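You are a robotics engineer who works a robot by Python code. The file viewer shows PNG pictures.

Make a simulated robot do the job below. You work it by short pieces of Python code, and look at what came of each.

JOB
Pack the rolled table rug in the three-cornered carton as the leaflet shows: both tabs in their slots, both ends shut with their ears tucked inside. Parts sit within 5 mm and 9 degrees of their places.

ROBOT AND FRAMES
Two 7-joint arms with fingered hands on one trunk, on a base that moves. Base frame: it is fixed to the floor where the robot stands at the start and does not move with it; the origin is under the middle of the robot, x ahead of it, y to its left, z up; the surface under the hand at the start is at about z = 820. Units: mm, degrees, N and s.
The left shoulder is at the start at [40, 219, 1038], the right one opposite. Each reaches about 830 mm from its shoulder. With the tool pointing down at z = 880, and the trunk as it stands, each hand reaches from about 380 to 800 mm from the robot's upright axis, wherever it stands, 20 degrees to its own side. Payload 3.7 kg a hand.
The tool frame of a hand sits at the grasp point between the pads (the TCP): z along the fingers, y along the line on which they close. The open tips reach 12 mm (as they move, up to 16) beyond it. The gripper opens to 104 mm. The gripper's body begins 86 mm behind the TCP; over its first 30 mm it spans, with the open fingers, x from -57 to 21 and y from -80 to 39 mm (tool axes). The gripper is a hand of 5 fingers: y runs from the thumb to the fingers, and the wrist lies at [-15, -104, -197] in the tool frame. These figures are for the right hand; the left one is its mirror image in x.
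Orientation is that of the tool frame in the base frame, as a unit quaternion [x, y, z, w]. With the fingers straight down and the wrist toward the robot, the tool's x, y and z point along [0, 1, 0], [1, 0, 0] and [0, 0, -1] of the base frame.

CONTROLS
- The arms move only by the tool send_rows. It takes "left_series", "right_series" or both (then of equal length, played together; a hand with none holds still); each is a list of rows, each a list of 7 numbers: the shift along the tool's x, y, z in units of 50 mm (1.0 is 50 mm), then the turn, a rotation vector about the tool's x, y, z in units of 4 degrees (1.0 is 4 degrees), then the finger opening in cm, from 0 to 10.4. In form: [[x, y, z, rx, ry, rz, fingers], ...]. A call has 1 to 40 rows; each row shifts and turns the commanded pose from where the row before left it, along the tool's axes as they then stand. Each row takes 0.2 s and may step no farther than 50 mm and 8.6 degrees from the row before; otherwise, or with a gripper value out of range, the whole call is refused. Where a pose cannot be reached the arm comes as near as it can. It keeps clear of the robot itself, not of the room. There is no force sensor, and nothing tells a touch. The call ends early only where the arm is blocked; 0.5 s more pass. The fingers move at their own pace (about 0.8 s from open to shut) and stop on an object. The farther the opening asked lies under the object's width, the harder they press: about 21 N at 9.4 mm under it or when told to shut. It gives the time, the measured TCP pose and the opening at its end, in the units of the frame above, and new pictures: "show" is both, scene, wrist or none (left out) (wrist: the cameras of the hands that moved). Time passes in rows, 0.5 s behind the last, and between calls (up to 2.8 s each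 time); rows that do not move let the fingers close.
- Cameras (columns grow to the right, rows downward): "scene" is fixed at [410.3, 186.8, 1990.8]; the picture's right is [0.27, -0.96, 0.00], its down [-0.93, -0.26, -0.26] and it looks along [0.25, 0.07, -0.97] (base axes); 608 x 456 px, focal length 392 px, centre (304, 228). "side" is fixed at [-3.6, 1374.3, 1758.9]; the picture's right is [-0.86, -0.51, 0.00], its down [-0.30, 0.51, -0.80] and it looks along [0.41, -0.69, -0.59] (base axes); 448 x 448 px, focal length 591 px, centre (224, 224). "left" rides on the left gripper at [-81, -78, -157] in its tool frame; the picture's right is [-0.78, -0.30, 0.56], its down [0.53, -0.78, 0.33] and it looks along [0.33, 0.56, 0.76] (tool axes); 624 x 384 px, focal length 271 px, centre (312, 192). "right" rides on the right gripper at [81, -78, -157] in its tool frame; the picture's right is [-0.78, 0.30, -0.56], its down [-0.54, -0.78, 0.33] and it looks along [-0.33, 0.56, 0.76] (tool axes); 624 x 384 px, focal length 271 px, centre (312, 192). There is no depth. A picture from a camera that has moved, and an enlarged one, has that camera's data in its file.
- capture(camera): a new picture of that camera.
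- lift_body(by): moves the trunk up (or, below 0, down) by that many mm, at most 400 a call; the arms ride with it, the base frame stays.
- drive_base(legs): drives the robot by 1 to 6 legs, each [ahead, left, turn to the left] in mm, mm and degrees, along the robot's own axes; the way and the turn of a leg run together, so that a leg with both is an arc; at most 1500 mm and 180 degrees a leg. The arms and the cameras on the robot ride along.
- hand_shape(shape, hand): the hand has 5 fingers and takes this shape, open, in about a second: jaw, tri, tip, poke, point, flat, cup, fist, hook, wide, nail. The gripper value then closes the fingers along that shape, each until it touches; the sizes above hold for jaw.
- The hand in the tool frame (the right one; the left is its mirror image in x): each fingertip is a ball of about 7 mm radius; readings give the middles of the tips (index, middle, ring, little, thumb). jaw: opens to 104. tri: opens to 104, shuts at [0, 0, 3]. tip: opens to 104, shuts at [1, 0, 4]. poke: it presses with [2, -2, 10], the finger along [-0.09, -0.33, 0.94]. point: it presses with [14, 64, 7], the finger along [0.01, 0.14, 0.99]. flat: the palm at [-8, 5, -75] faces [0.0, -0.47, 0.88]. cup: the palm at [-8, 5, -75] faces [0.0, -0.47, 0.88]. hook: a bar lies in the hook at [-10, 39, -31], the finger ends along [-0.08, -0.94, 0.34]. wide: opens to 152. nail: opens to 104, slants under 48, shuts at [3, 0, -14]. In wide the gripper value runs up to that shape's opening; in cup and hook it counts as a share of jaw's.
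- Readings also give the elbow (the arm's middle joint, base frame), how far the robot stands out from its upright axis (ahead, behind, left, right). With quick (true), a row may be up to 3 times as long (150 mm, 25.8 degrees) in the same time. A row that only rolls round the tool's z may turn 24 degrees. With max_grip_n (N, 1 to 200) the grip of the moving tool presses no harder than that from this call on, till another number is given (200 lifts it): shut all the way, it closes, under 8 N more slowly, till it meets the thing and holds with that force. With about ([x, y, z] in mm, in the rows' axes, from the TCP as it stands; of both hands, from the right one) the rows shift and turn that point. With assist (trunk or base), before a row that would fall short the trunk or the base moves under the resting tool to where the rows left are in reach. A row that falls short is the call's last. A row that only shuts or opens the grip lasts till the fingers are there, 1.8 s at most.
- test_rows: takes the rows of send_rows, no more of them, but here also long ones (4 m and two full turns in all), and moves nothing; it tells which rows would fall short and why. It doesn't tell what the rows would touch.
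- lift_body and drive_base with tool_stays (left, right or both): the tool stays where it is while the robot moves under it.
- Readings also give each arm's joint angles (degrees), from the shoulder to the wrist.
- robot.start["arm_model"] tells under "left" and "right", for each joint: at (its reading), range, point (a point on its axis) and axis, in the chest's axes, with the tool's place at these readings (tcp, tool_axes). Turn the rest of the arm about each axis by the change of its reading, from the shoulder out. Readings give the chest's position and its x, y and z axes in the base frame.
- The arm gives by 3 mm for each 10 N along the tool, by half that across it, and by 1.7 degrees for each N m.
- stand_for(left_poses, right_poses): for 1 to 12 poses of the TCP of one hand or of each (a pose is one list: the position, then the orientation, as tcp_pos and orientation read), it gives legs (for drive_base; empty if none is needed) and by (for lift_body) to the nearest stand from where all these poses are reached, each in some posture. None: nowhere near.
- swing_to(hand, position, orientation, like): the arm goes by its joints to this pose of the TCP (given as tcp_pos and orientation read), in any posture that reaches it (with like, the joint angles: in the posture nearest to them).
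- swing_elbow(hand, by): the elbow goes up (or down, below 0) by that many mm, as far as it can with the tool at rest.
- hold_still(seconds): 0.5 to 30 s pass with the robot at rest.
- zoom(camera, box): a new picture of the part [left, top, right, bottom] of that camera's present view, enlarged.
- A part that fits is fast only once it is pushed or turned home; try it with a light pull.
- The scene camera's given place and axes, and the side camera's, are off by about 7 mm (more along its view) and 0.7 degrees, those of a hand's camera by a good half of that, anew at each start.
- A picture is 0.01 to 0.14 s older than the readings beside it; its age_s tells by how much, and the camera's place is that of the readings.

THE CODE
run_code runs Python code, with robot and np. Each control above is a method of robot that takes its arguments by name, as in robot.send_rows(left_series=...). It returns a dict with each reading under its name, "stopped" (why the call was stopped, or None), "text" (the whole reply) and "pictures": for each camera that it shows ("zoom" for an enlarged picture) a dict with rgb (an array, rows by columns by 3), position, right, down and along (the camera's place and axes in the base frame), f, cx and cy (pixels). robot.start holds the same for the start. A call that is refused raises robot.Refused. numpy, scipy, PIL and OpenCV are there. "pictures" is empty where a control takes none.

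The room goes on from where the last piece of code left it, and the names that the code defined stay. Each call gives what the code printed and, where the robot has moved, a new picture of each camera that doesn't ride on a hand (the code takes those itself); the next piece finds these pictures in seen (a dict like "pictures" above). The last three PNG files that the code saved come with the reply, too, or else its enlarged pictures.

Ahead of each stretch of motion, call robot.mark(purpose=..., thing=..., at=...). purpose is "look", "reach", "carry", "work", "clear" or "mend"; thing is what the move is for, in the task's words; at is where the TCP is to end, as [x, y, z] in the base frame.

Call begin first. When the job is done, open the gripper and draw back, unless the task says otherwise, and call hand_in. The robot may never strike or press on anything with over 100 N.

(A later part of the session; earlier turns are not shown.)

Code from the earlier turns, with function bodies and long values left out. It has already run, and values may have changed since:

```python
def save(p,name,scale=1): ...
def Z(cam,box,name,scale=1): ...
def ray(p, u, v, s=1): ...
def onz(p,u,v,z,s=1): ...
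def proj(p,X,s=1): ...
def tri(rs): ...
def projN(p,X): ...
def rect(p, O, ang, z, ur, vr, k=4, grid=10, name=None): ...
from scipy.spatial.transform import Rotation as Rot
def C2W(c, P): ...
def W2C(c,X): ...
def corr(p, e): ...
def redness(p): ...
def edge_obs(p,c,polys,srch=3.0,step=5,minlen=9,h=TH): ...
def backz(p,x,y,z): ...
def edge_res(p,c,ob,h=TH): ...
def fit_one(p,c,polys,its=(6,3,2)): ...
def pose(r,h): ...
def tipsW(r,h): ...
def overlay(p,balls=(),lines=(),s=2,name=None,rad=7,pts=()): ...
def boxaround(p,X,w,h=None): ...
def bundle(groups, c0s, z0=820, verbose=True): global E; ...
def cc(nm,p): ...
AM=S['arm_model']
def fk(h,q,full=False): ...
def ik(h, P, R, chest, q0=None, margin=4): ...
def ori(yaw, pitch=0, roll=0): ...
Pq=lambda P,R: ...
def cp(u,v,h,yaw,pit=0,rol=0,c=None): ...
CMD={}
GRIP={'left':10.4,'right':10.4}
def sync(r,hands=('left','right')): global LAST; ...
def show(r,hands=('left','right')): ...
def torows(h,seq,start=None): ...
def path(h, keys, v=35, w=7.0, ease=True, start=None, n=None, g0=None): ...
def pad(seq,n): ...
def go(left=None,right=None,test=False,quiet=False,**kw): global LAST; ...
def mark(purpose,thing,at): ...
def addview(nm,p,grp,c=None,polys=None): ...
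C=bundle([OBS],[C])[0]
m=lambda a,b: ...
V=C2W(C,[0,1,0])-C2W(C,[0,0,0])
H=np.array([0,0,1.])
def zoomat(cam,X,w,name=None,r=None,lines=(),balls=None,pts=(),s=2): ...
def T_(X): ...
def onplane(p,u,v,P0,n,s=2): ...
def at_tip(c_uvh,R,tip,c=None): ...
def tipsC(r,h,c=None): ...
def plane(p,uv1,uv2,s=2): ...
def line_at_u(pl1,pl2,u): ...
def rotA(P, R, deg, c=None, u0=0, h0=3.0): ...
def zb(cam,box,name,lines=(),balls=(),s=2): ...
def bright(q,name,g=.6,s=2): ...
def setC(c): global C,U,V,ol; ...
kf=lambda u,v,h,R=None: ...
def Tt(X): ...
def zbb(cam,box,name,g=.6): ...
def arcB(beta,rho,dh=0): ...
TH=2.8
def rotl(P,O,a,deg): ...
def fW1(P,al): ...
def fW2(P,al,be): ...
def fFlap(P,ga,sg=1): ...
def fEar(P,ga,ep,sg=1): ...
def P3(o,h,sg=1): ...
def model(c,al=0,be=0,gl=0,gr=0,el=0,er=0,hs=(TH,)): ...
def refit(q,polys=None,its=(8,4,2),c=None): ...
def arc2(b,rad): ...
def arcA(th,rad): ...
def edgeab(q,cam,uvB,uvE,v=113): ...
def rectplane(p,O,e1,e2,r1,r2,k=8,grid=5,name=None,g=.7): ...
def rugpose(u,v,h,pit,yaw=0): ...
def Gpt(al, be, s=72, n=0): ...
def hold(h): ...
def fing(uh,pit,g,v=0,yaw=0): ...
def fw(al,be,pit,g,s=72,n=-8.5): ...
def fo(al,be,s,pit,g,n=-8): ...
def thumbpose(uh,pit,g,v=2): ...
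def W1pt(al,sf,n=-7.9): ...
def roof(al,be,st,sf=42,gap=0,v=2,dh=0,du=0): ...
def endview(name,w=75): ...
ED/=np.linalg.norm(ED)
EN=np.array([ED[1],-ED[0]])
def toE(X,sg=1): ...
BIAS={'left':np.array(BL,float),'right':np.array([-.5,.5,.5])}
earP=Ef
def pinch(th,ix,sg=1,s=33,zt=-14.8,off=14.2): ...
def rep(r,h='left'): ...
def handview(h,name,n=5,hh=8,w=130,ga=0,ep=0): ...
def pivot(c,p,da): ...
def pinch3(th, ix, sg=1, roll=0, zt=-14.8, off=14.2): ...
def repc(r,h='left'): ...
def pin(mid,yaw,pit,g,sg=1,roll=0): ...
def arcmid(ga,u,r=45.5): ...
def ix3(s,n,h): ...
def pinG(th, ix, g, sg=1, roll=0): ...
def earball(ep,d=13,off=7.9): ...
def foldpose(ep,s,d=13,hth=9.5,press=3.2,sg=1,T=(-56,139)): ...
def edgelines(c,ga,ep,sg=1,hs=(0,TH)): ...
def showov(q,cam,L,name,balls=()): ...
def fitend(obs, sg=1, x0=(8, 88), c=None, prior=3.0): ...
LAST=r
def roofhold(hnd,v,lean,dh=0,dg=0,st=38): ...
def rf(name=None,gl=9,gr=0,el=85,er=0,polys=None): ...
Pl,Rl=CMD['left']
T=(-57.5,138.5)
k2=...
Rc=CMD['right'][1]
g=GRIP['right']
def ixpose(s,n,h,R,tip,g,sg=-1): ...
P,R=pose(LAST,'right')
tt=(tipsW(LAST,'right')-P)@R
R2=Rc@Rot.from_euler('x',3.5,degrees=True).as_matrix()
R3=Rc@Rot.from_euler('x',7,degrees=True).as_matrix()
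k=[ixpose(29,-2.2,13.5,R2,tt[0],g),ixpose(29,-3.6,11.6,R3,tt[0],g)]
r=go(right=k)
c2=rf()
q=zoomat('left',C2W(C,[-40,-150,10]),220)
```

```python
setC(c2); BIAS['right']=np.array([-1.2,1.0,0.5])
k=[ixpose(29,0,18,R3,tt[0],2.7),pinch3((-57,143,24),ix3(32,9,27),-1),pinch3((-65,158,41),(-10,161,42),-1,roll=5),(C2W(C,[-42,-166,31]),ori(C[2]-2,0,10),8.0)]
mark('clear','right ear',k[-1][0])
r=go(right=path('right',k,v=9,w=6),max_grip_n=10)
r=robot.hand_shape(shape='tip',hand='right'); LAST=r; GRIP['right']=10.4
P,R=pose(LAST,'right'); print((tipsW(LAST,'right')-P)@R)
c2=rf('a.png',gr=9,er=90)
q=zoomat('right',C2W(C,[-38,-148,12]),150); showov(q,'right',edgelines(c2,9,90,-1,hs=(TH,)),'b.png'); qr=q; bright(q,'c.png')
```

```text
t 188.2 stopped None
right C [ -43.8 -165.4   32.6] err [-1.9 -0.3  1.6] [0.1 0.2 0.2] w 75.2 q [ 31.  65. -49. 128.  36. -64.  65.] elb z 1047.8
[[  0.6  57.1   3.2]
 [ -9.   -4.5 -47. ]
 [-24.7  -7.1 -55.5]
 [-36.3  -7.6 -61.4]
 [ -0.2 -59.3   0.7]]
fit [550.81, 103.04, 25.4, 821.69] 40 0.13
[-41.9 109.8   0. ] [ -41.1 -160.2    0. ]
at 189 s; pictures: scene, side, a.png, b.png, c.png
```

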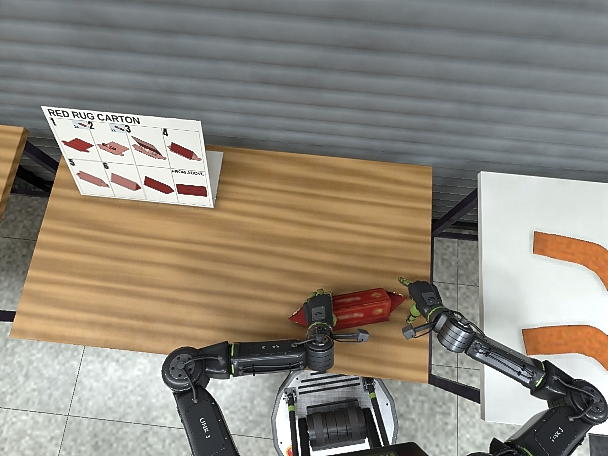

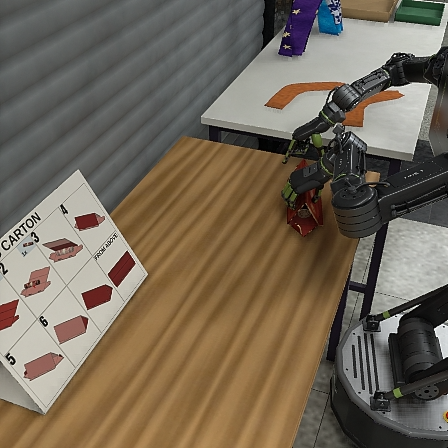

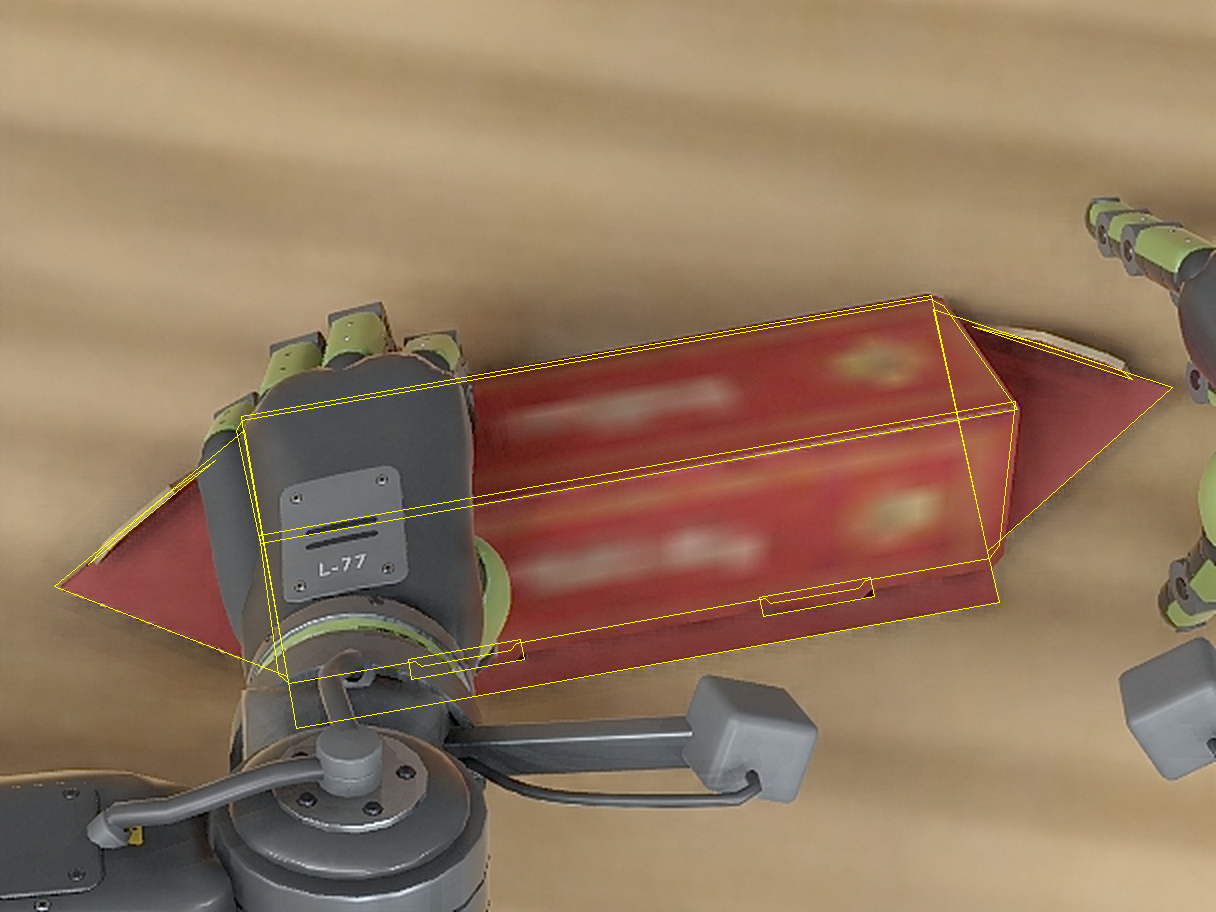

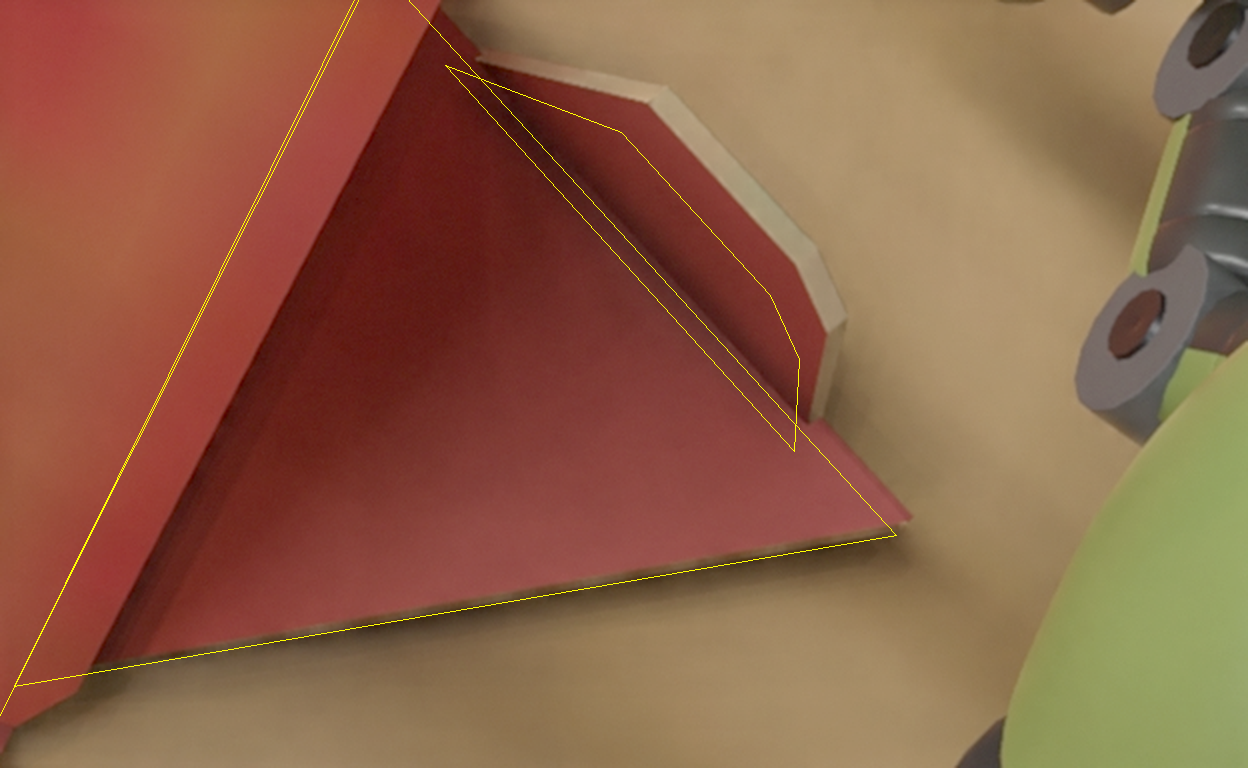

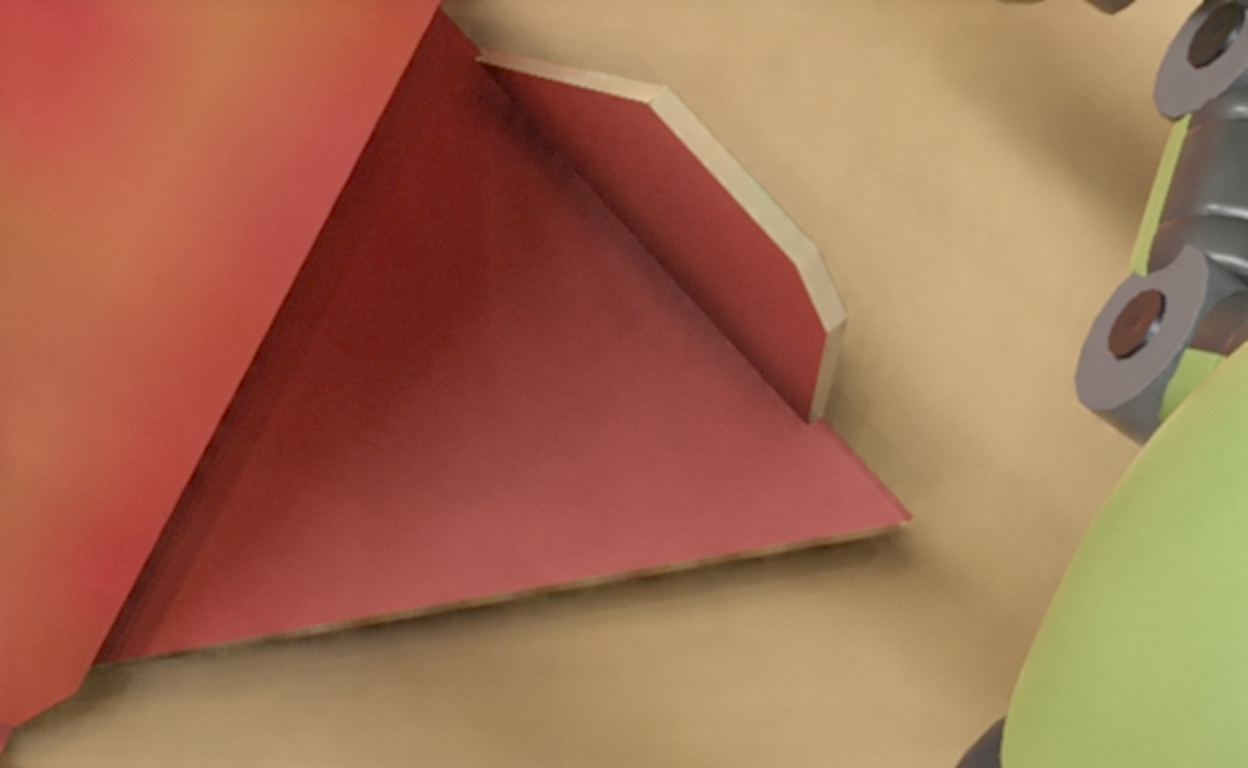

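```python
setC(c2)
pr_=cc('right',qr)
o2=[('e',(-4.1,150,2.8),(649,103)),('e',(-14,167.2,2.8),(795,265)),('e',(-20.5,169.8,2.8),(826,332)),('e',(-4.1,150,0),(667,86)),('e',(-14,167.2,0),(815,247)),('e',(-20.5,169.8,0),(847,319)),('f',(-41.7,177.2,2.8),(905,520)),('f',(-10.7,122,2.8),(482,62)),('f',(-36.8,165.9,2.8),(810,422))]
x=fitend([(pr_,o2)],sg=-1)
q=zoomat('side',pose(LAST,'right')[0]+[0,0,50],90); bright(q,'a.png')
q=robot.capture(camera='left')['pictures']['left']; bright(q,'b.png')
q=robot.capture(camera='right')['pictures']['right']; bright(q,'c.png')
```

```text
ga,ep [11.5 82. ] +- [1.7 2.3] offs [ 1.9 -1.4 -2.7] res [ 0.3 -0.2 -0.4 -0.   0.4  0.1 -0.1 -0.3 -0.2  0.3  0.6  0.2  0.  -0.4 -0.5  0.5 -0.  -1.  -1.1  0.1  1. ]
at 189 s; pictures: a.png, b.png, c.png
```

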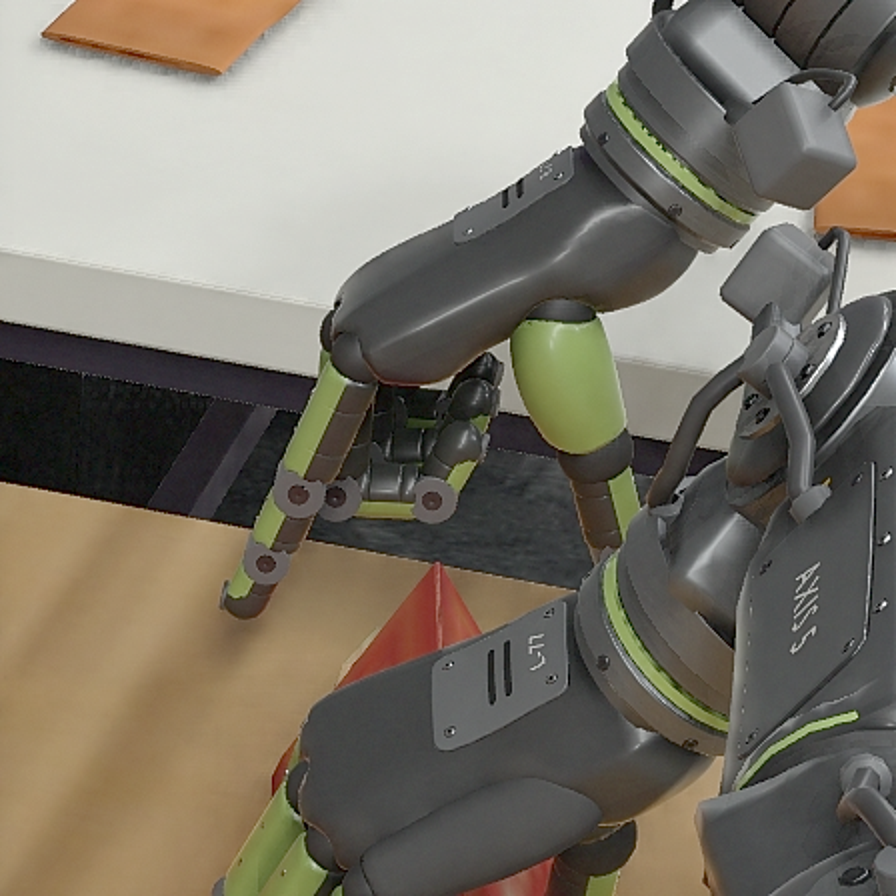

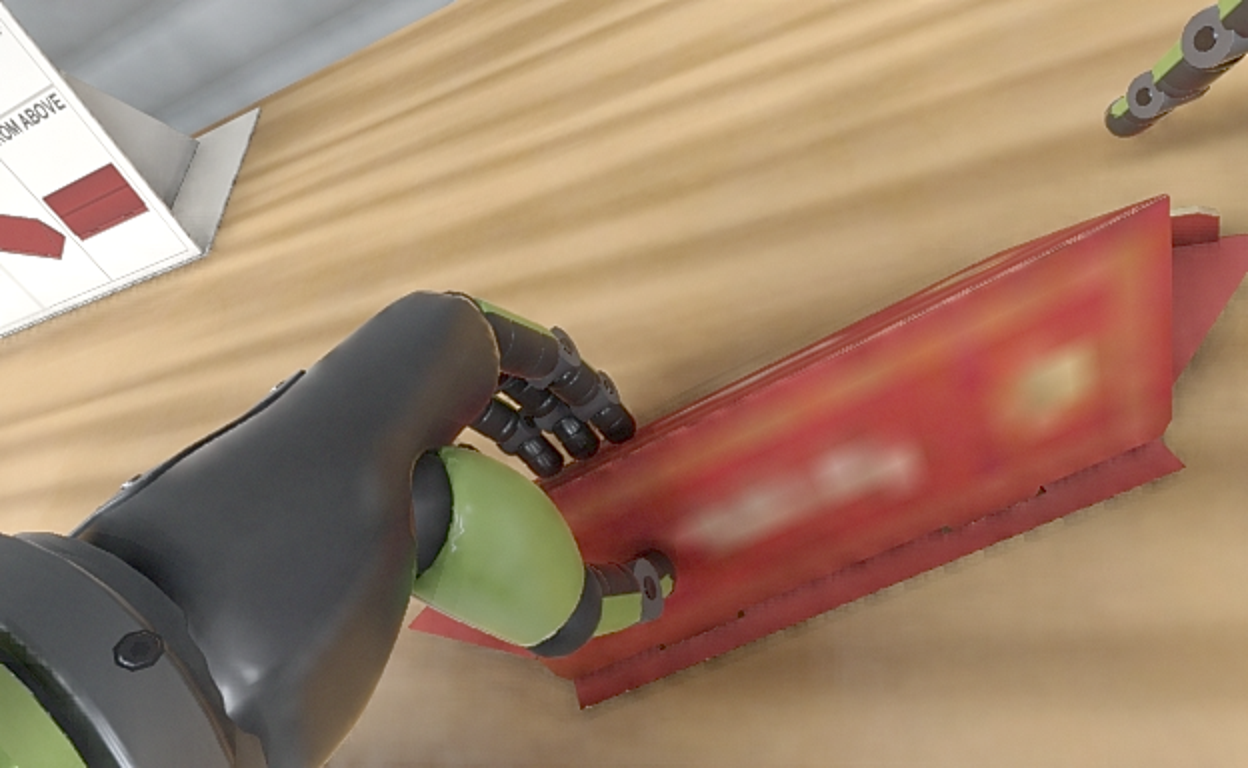

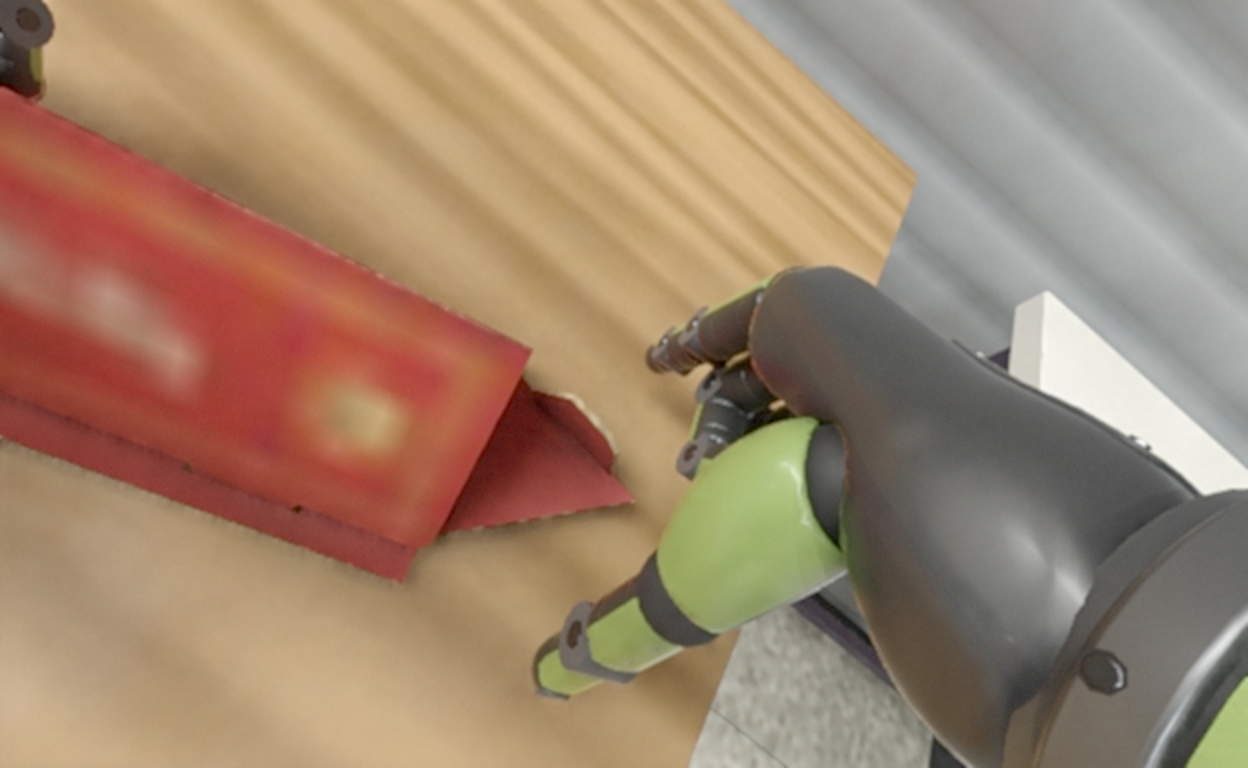

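```python
def F2C(p,ga):
    g=np.radians(ga); u,r,m=p; return np.array([u,110.6+r*np.cos(g)-m*np.sin(g),1.4+r*np.sin(g)+m*np.cos(g)])
def C2F(X,ga):
    g=np.radians(ga); v=X[1]-110.6; h=X[2]-1.4; return np.array([X[0],v*np.cos(g)+h*np.sin(g),-v*np.sin(g)+h*np.cos(g)])
def Rleft(d,roll):
    L=np.linalg.norm(d); return ori(np.degrees(np.arctan2(d[1],d[0])),np.degrees(np.arcsin(-d[2]/L)),-roll)
def tippose(th,ix,roll,sg):
    th=np.array(th,float)*[1,sg,1]; ix=np.array(ix,float)*[1,sg,1]; d=ix-th; L=np.linalg.norm(d)
    R=ori(C[2]+np.degrees(np.arctan2(d[1],d[0])),np.degrees(np.arcsin(-d[2]/L)),-sg*roll)
    return C2W(C,(th+ix)/2-BIAS['left' if sg>0 else 'right'])-R@np.array([-sg*.3,-.3,3.5]),R,(L-14.2)/10
FE=np.array([-.865,.501,0]); RT=7.8; RI=7.0
def edgept(rc): return np.array([-80.3+rc*.5796,rc,-1.4])
def earangle(p):
    n=(p[0]+10.7)*EN[0]+(p[1]-11.4)*EN[1]; s=(p[0]+10.7)*ED[0]+(p[1]-11.4)*ED[1]; d=np.hypot(n,p[2])
    return s,n,np.degrees(np.arctan2(p[2],n)+np.arcsin(min(1,(RI+1.4)/d))),d-RI-1.4
def rolling(ga,mi,roll,L,rc,ctool=None,dr=None,ri=48.6):
    th=edgept(rc)+RT*FE
    for _ in range(12):
        dm=mi-th[2]; d_r=ri-th[1]; ix=th+[np.sqrt(L*L-dm*dm-d_r*d_r),d_r,dm]
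        R=Rleft(F2C(ix,ga)-F2C(th,ga),roll)
        if ctool is None: return th,ix,R.T@(F2C(edgept(rc),ga)-F2C(th,ga))/RT,0
        sn=(C2F(R@ctool+F2C([0,0,0],ga),ga))[2]; t=np.arcsin(sn)
        th=edgept(rc)+RT*(np.cos(t)*FE+np.array([0,0,-np.sin(t)]))
    return th,ix,R,np.degrees(t)
Lp=37.6; RC=44
th0,ix0,ctool,_=rolling(10,-1.0,5,Lp,RC); print(th0,ix0,F2C(th0,10),F2C(ix0,10),earangle(ix0))
sched=[(16,0,7),(24,2.5,11),(32,5.5,15),(40,9,19),(46,11.5,22),(51,12.5,24),(56,12.5,25),(60,12.5,25)]
for ga,mi,ro in sched:
    th,ix,R,t=rolling(ga,mi,ro,Lp,RC,ctool); d=F2C(ix,ga)-F2C(th,ga)
    print(ga,'theta %.0f'%t,'th',F2C(th,ga).round(1),'ix',F2C(ix,ga).round(1),'s,n,ear,gap',np.round(earangle(ix),1),'yaw %.0f pit %.0f'%(np.degrees(np.arctan2(d[1],d[0])),-np.degrees(np.arcsin(d[2]/Lp))),'wrist',(F2C((th+ix)/2,ga)+R@[15,-104,-200]).round(0))
pre=tippose(F2C(th0+[-5.5,0,0],10)+[0,0,1],F2C(ix0+[7.5,0,0],10)+[0,0,1],5,-1)
seq=path('right',[pre],v=8)
ks=[tippose(F2C(th0,10),F2C(ix0,10),5,-1)]+[tippose(F2C(a[0],ga),F2C(a[1],ga),ro,-1) for ga,mi,ro in sched for a in [rolling(ga,mi,ro,Lp,RC,ctool)]]
ks+=[tippose(F2C((-47,42,-9.2),90),F2C((-47,42,-9.2),90)+[40,-8,26],25,-1)]
seq+=path('right',ks,v=8,w=6,start=pre[:2],g0=pre[2])
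r=go(right=seq,test=True)
rg=np.array(AM['right']['range']); print(rg.T)
q0=np.array(LAST['right_joint angles'])
for a in ks[::2]+ks[-1:]:
    q0,e=ik('right',a[0],a[1],(109.6,-31.2,1167.6,24.3),q0); print(q0.round(0),round(e,1))
```

```text
[-61.5  47.9  -1.4] [-24.   48.6  -1. ] [-61.5 158.    8.3] [-24.  158.6   8.9] (np.float64(38.941284692443894), np.float64(6.562088899656096), np.float64(81.33533001554538), np.float64(-1.7621531558049823))
16 theta 7 th [-61.5 157.3  12.4] ix [-24.  157.3  14.8] s,n,ear,gap [39.   6.5 90.  -1.9] yaw 0 pit -4 wrist [-159.  196.  203.]
24 theta 18 th [-61.2 155.7  17.3] ix [-24.2 154.   23.5] s,n,ear,gap [ 39.    6.4 111.4  -1.5] yaw -3 pit -9 wrist [-174.  214.  194.]
32 theta 31 th [-60.6 153.6  21.9] ix [-24.6 148.9  31.8] s,n,ear,gap [ 39.3   6.  132.6  -0.3] yaw -7 pit -15 wrist [-183.  236.  182.]
40 theta 44 th [-59.6 150.9  26.2] ix [-25.6 142.   39.5] s,n,ear,gap [ 39.7   5.1 114.3   2. ] yaw -15 pit -21 wrist [-180.  264.  168.]
46 theta 54 th [-58.7 148.3  29.3] ix [-26.5 136.1  44.3] s,n,ear,gap [ 40.2   4.3 112.5   3.9] yaw -21 pit -24 wrist [-167.  285.  160.]
51 theta 60 th [-58.2 145.9  32. ] ix [-26.9 131.5  47. ] s,n,ear,gap [ 40.4   4.  112.    4.7] yaw -25 pit -24 wrist [-154.  294.  160.]
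56 theta 62 th [-58.  143.1  34.8] ix [-26.8 127.4  48.7] s,n,ear,gap [ 40.3   4.1 111.5   4.8] yaw -27 pit -22 wrist [-142.  295.  166.]
60 theta 63 th [-57.9 140.7  36.9] ix [-26.7 124.1  49.7] s,n,ear,gap [ 40.3   4.2 111.2   4.8] yaw -28 pit -20 wrist [-135.  293.  172.]
20 rows: every row is in reach
right fingertips at the last pose, as now bent (base frame): [[615.0, 15.0, 910.0], [573.0, -52.0, 912.0], [581.0, -69.0, 911.0], [588.0, -80.0, 911.0], [535.0, -45.0, 848.0]]
[[ -66.  -23. -147.    2. -164. -115. -172.]
 [ 170.  147.  147.  144.  164.  115.  172.]]
[ 31.  60. -53. 127.  29. -68.  64.] 0.0
[ 24.  67. -50. 129.  22. -52.  68.] 0.0
[ 18.  75. -50. 124.  19. -19.  67.] 0.0
[  4.  67. -28. 116.  93. -20. -13.] 0.0
[  9.  65. -29. 114.  95. -28. -13.] 0.0
[-12.  40.  -5. 124.  55. -30.   5.] 0.0
at 189 s; pictures: scene, side
```

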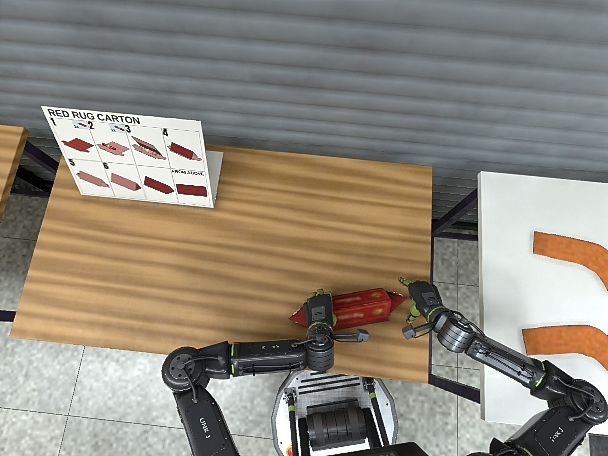

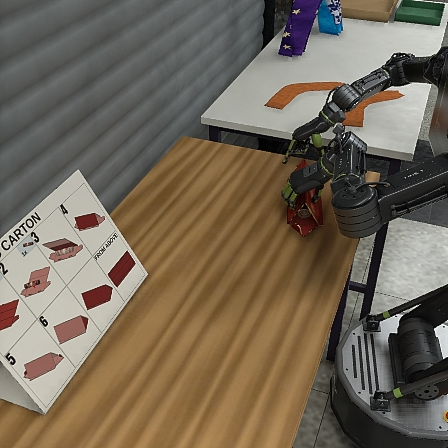

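```python
th0,ix0,ctool,_=rolling(10,-1.0,0,Lp,RC)
sched=[(16,0,1),(24,2.5,3),(32,5.5,6),(40,9,9),(46,11.5,11),(51,12.5,12),(56,12.5,13),(60,12.5,13)]
for ga,mi,ro in sched:
    th,ix,R,t=rolling(ga,mi,ro,Lp,RC,ctool); d=F2C(ix,ga)-F2C(th,ga)
    print(ga,'theta %.0f'%t,'th',F2C(th,ga).round(1),'ix',F2C(ix,ga).round(1),'s,n,ear,gap',np.round(earangle(ix),1),'yaw %.0f pit %.0f'%(np.degrees(np.arctan2(d[1],d[0])),-np.degrees(np.arcsin(d[2]/Lp))),'wrist',(F2C((th+ix)/2,ga)+R@[15,-104,-200]).round(0))
ks=[tippose(F2C(th0,10),F2C(ix0,10),0,-1)]+[tippose(F2C(a[0],ga),F2C(a[1],ga),ro,-1) for ga,mi,ro in sched for a in [rolling(ga,mi,ro,Lp,RC,ctool)]]
ks+=[tippose(F2C((-47,42,-9.2),90),F2C((-47,42,-9.2),90)+[46,-14,18],13,-1)]
q0=np.array(LAST['right_joint angles'])
for a in ks:
    q0,e=ik('right',a[0],a[1],(109.6,-31.2,1167.6,24.3),q0); print(q0.round(0),round(e,1))
```

```text
16 theta 6 th [-61.5 157.2  12.5] ix [-24.  157.3  14.8] s,n,ear,gap [39.   6.5 90.  -1.9] yaw 0 pit -4 wrist [-159.  176.  207.]
24 theta 16 th [-61.3 155.7  17.5] ix [-24.2 154.   23.5] s,n,ear,gap [ 39.1   6.4 111.4  -1.6] yaw -3 pit -9 wrist [-175.  186.  201.]
32 theta 28 th [-60.7 153.5  22.2] ix [-24.7 148.9  31.8] s,n,ear,gap [ 39.3   5.9 132.9  -0.3] yaw -7 pit -15 wrist [-188.  206.  191.]
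40 theta 42 th [-59.8 150.8  26.5] ix [-25.7 142.   39.5] s,n,ear,gap [ 39.8   5.1 115.    1.9] yaw -14 pit -20 wrist [-191.  232.  180.]
46 theta 51 th [-59.  148.2  29.6] ix [-26.6 136.1  44.3] s,n,ear,gap [ 40.2   4.2 113.1   3.8] yaw -21 pit -23 wrist [-185.  252.  174.]
51 theta 57 th [-58.5 145.8  32.3] ix [-27.  131.5  47. ] s,n,ear,gap [ 40.4   3.9 112.7   4.7] yaw -24 pit -23 wrist [-175.  261.  176.]
56 theta 59 th [-58.3 143.   35. ] ix [-26.9 127.4  48.7] s,n,ear,gap [ 40.4   4.  112.1   4.7] yaw -26 pit -21 wrist [-165.  263.  182.]
60 theta 61 th [-58.1 140.7  37.1] ix [-26.8 124.1  49.7] s,n,ear,gap [ 40.3   4.1 111.8   4.7] yaw -28 pit -20 wrist [-158.  261.  189.]
[ 33.  58. -55. 127.  26. -75.  63.] 0.0
[ 32.  59. -54. 129.  23. -72.  64.] 0.0
[ 28.  63. -54. 131.  18. -64.  66.] 0.0
[ 24.  68. -53. 132.  13. -51.  68.] 0.0
[ 21.  72. -52. 130.  10. -35.  69.] 0.0
[ 22.  75. -54. 127.  12. -22.  66.] 0.0
[ 29.  76. -60. 124.  21. -17.  58.] 0.0
[ 38.  76. -67. 123.  34. -16.  48.] 0.0
[ 43.  76. -72. 123.  43. -17.  40.] 0.0
[ 33.  69. -59. 127.  20. -33.  64.] 0.0
at 189 s; pictures: none, as the robot has not moved
```

```python
pre=tippose(F2C(th0+[-5.5,0,0],10)+[0,0,.8],F2C(ix0+[7.5,0,0],10)+[0,0,.8],0,-1); print(pre[2])
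mid_=(pre[0]+9*H-1*V,pre[1],6.0)
mark('reach','right end flap',pre[0])
r=go(right=path('right',[mid_,pre],n=6)+[pre],max_grip_n=5); repc(r,'right')
q=zoomat('right',C2W(C,[-42,-155,12]),150); showov(q,'right',edgelines(C,10,83,-1,hs=(TH,)),'a.png',tipsW(LAST,'right')[[0,4]])
```

```text
3.639781611367411
t 191.2 stopped None
right C [ -41.9 -158.8   13.9] err [-1.8  0.   1.5] [ 0.3  0.1 -0.1] w 40.2 q [ 33.  58. -54. 128.  26. -75.  63.] elb z 1021.4
ix [ -16.9 -158.8   10.1] th [ -70.2 -158.8   11.2]
at 191 s; pictures: scene, side, a.png
```

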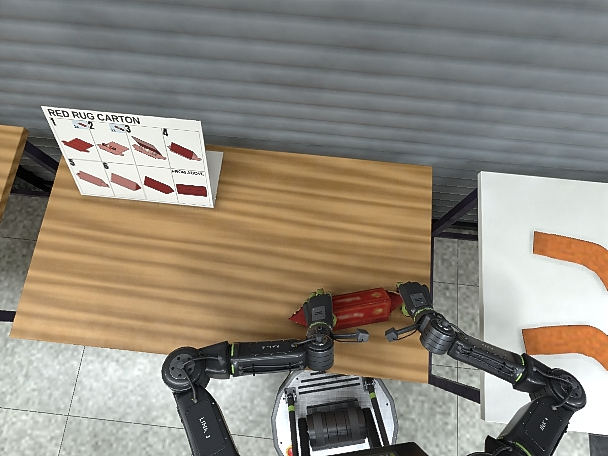

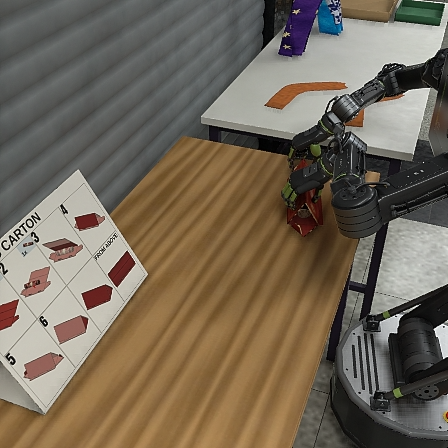

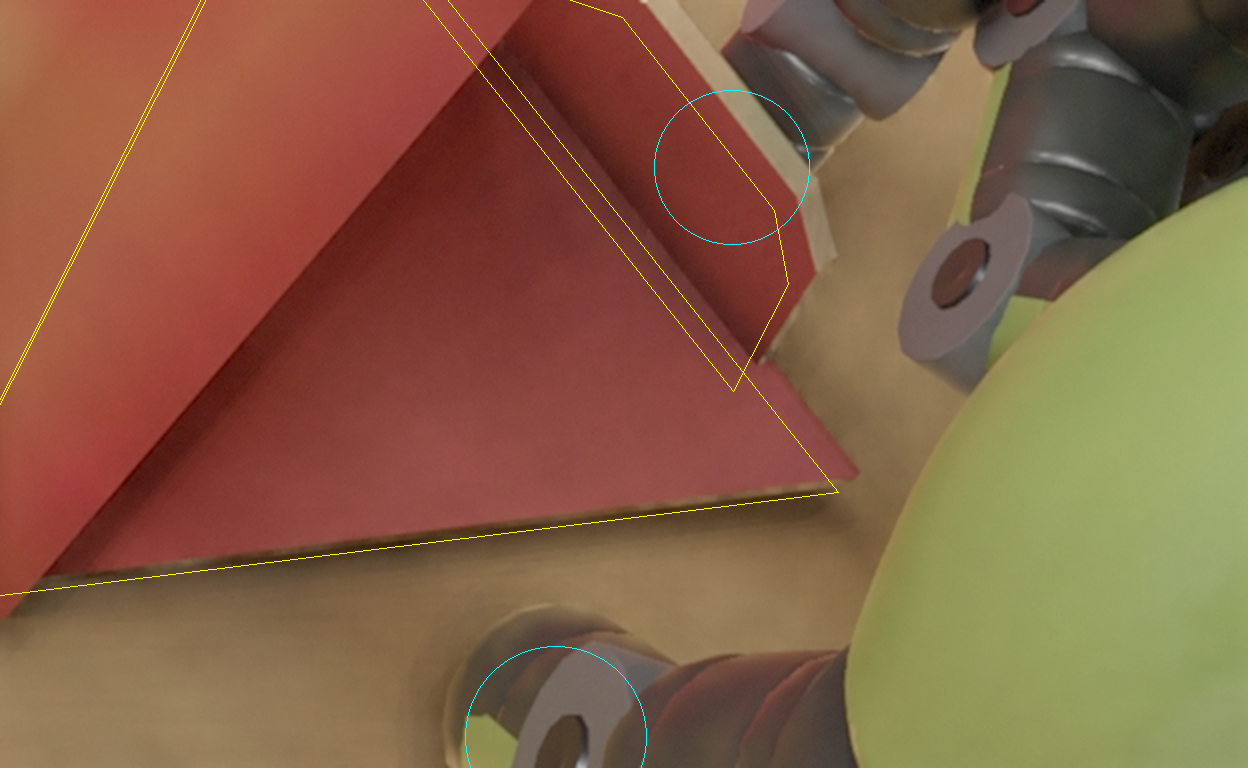

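```python
BIAS['right']=np.array([-2.6,2.2,1.2])
def tuckkeys(sg,sch): return [tippose(F2C(a[0],ga),F2C(a[1],ga),ro,sg) for ga,mi,ro in sch for a in [rolling(ga,mi,ro,Lp,RC,ctool)]]
k0=tippose(F2C(th0,10),F2C(ix0,10),0,-1); gp=2.25; print(k0[2])
mark('work','right end flap',k0[0])
r=go(right=[(k0[0],k0[1],3.0),(k0[0],k0[1],gp),(k0[0],k0[1],gp)],max_grip_n=6); repc(r,'right')
q=zoomat('right',C2W(C,[-42,-155,12]),150); bright(q,'a.png')
ks=[(a[0],a[1],gp) for a in tuckkeys(-1,sched[:2])]
r=go(right=path('right',ks,v=3.5,w=3,ease=False)); repc(r,'right')
q=zoomat('right',C2W(C,[-42,-150,22]),150); showov(q,'right',edgelines(C,24,111,-1,hs=(TH,)),'b.png',tipsW(LAST,'right')[[0,4]])
```

```text
2.3400000000000007
t 192.7 stopped None
right C [ -42.6 -159.5   11.2] err [-3.   0.1  0.3] [0.2 0.2 0.2] w 23.8 q [ 33.  58. -54. 128.  26. -75.  62.] elb z 1023.3
ix [ -23.5 -159.2    7.1] th [ -60.1 -159.8    8.8]
t 194.2 stopped None
right C [ -42.6 -157.3   23.3] err [-2.1 -0.7  0.5] [ 0.1 -0.1 -0.3] w 22.8 q [ 29.  64. -55. 132.  18. -64.  67.] elb z 1035.9
ix [ -23.2 -155.7   22.1] th [ -60.1 -158.2   17.5]
at 194 s; pictures: scene, side, a.png, b.png
```

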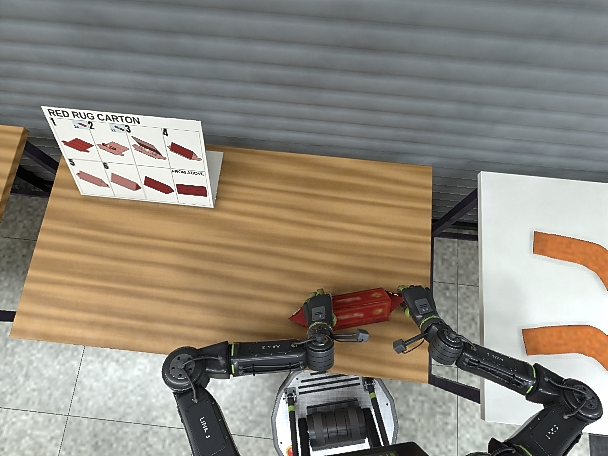

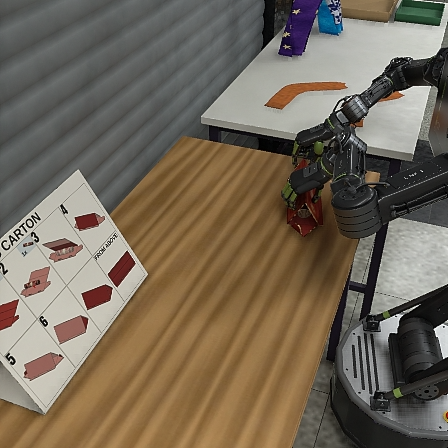

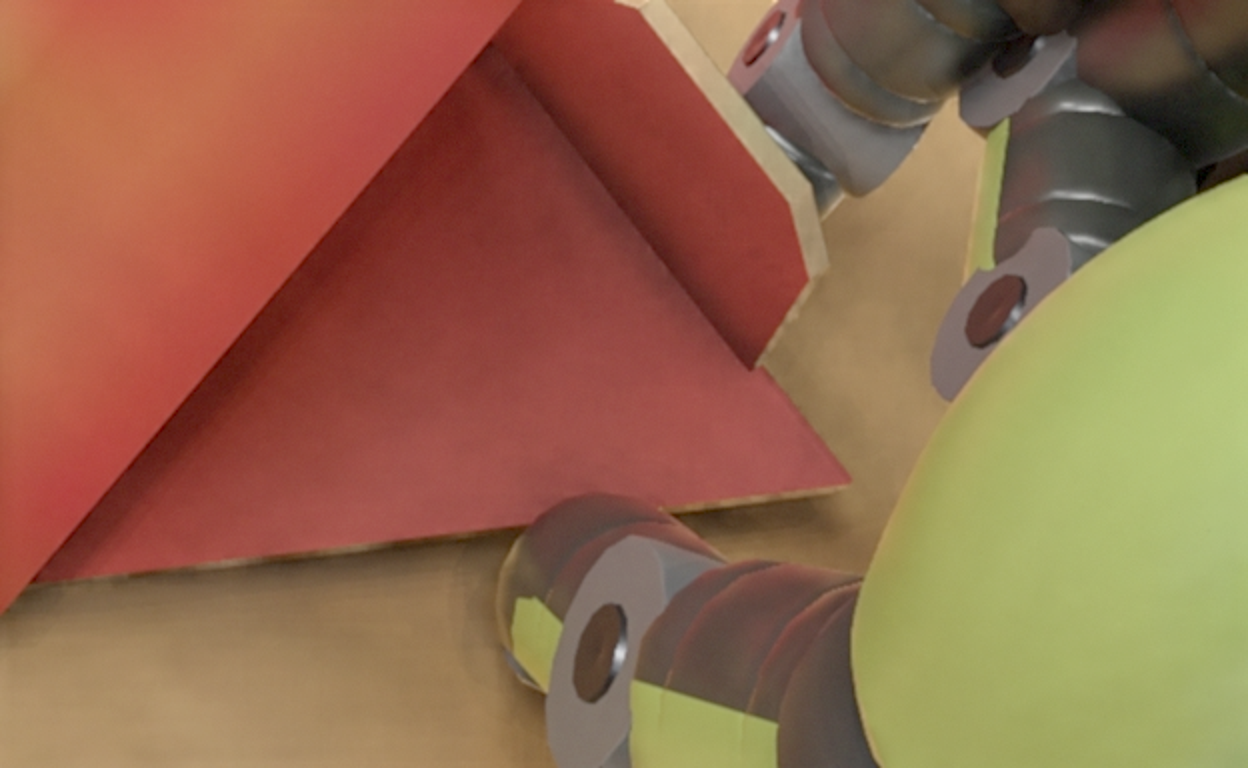

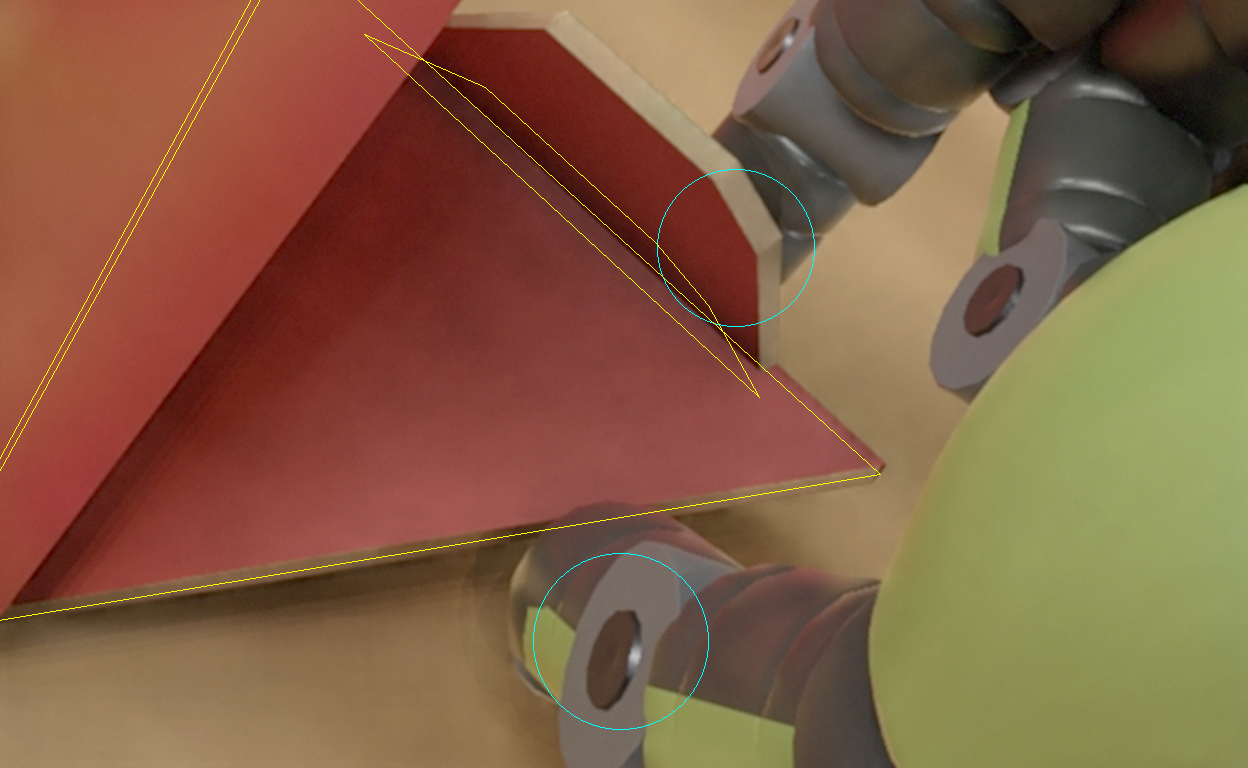

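```python
ks=[(a[0],a[1],gp) for a in tuckkeys(-1,sched[2:5])]
mark('work','right end flap',ks[-1][0])
r=go(right=path('right',ks,v=4,w=3.5,ease=False)); repc(r,'right')
print([C2F(t*[1,-1,1],46).round(1) for t in tipsC(r,'right')[[0,4]]])
q=zoomat('right',C2W(C,[-40,-135,35]),150); showov(q,'right',edgelines(C,46,112,-1,hs=(TH,)),'a.png',tipsW(LAST,'right')[[0,4]]); bright(q,'b.png')
q2=zoomat('left',C2W(C,[-35,-130,45]),200); bright(q2,'c.png')
```

```text
t 196.4 stopped None
right C [ -42.4 -143.9   40.5] err [-2.2  0.9  1.5] [-0.  -0.2  0.1] w 20.7 q [ 22.  75. -54. 127.  12. -22.  67.] elb z 1080.6
ix [ -25.8 -137.1   43.2] th [ -57.8 -149.9   31.1]
[array([-25.8,  48.5,  10. ]), array([-57.8,  48.6,  -7.6])]
at 197 s; pictures: scene, side, a.png, b.png, c.png
```

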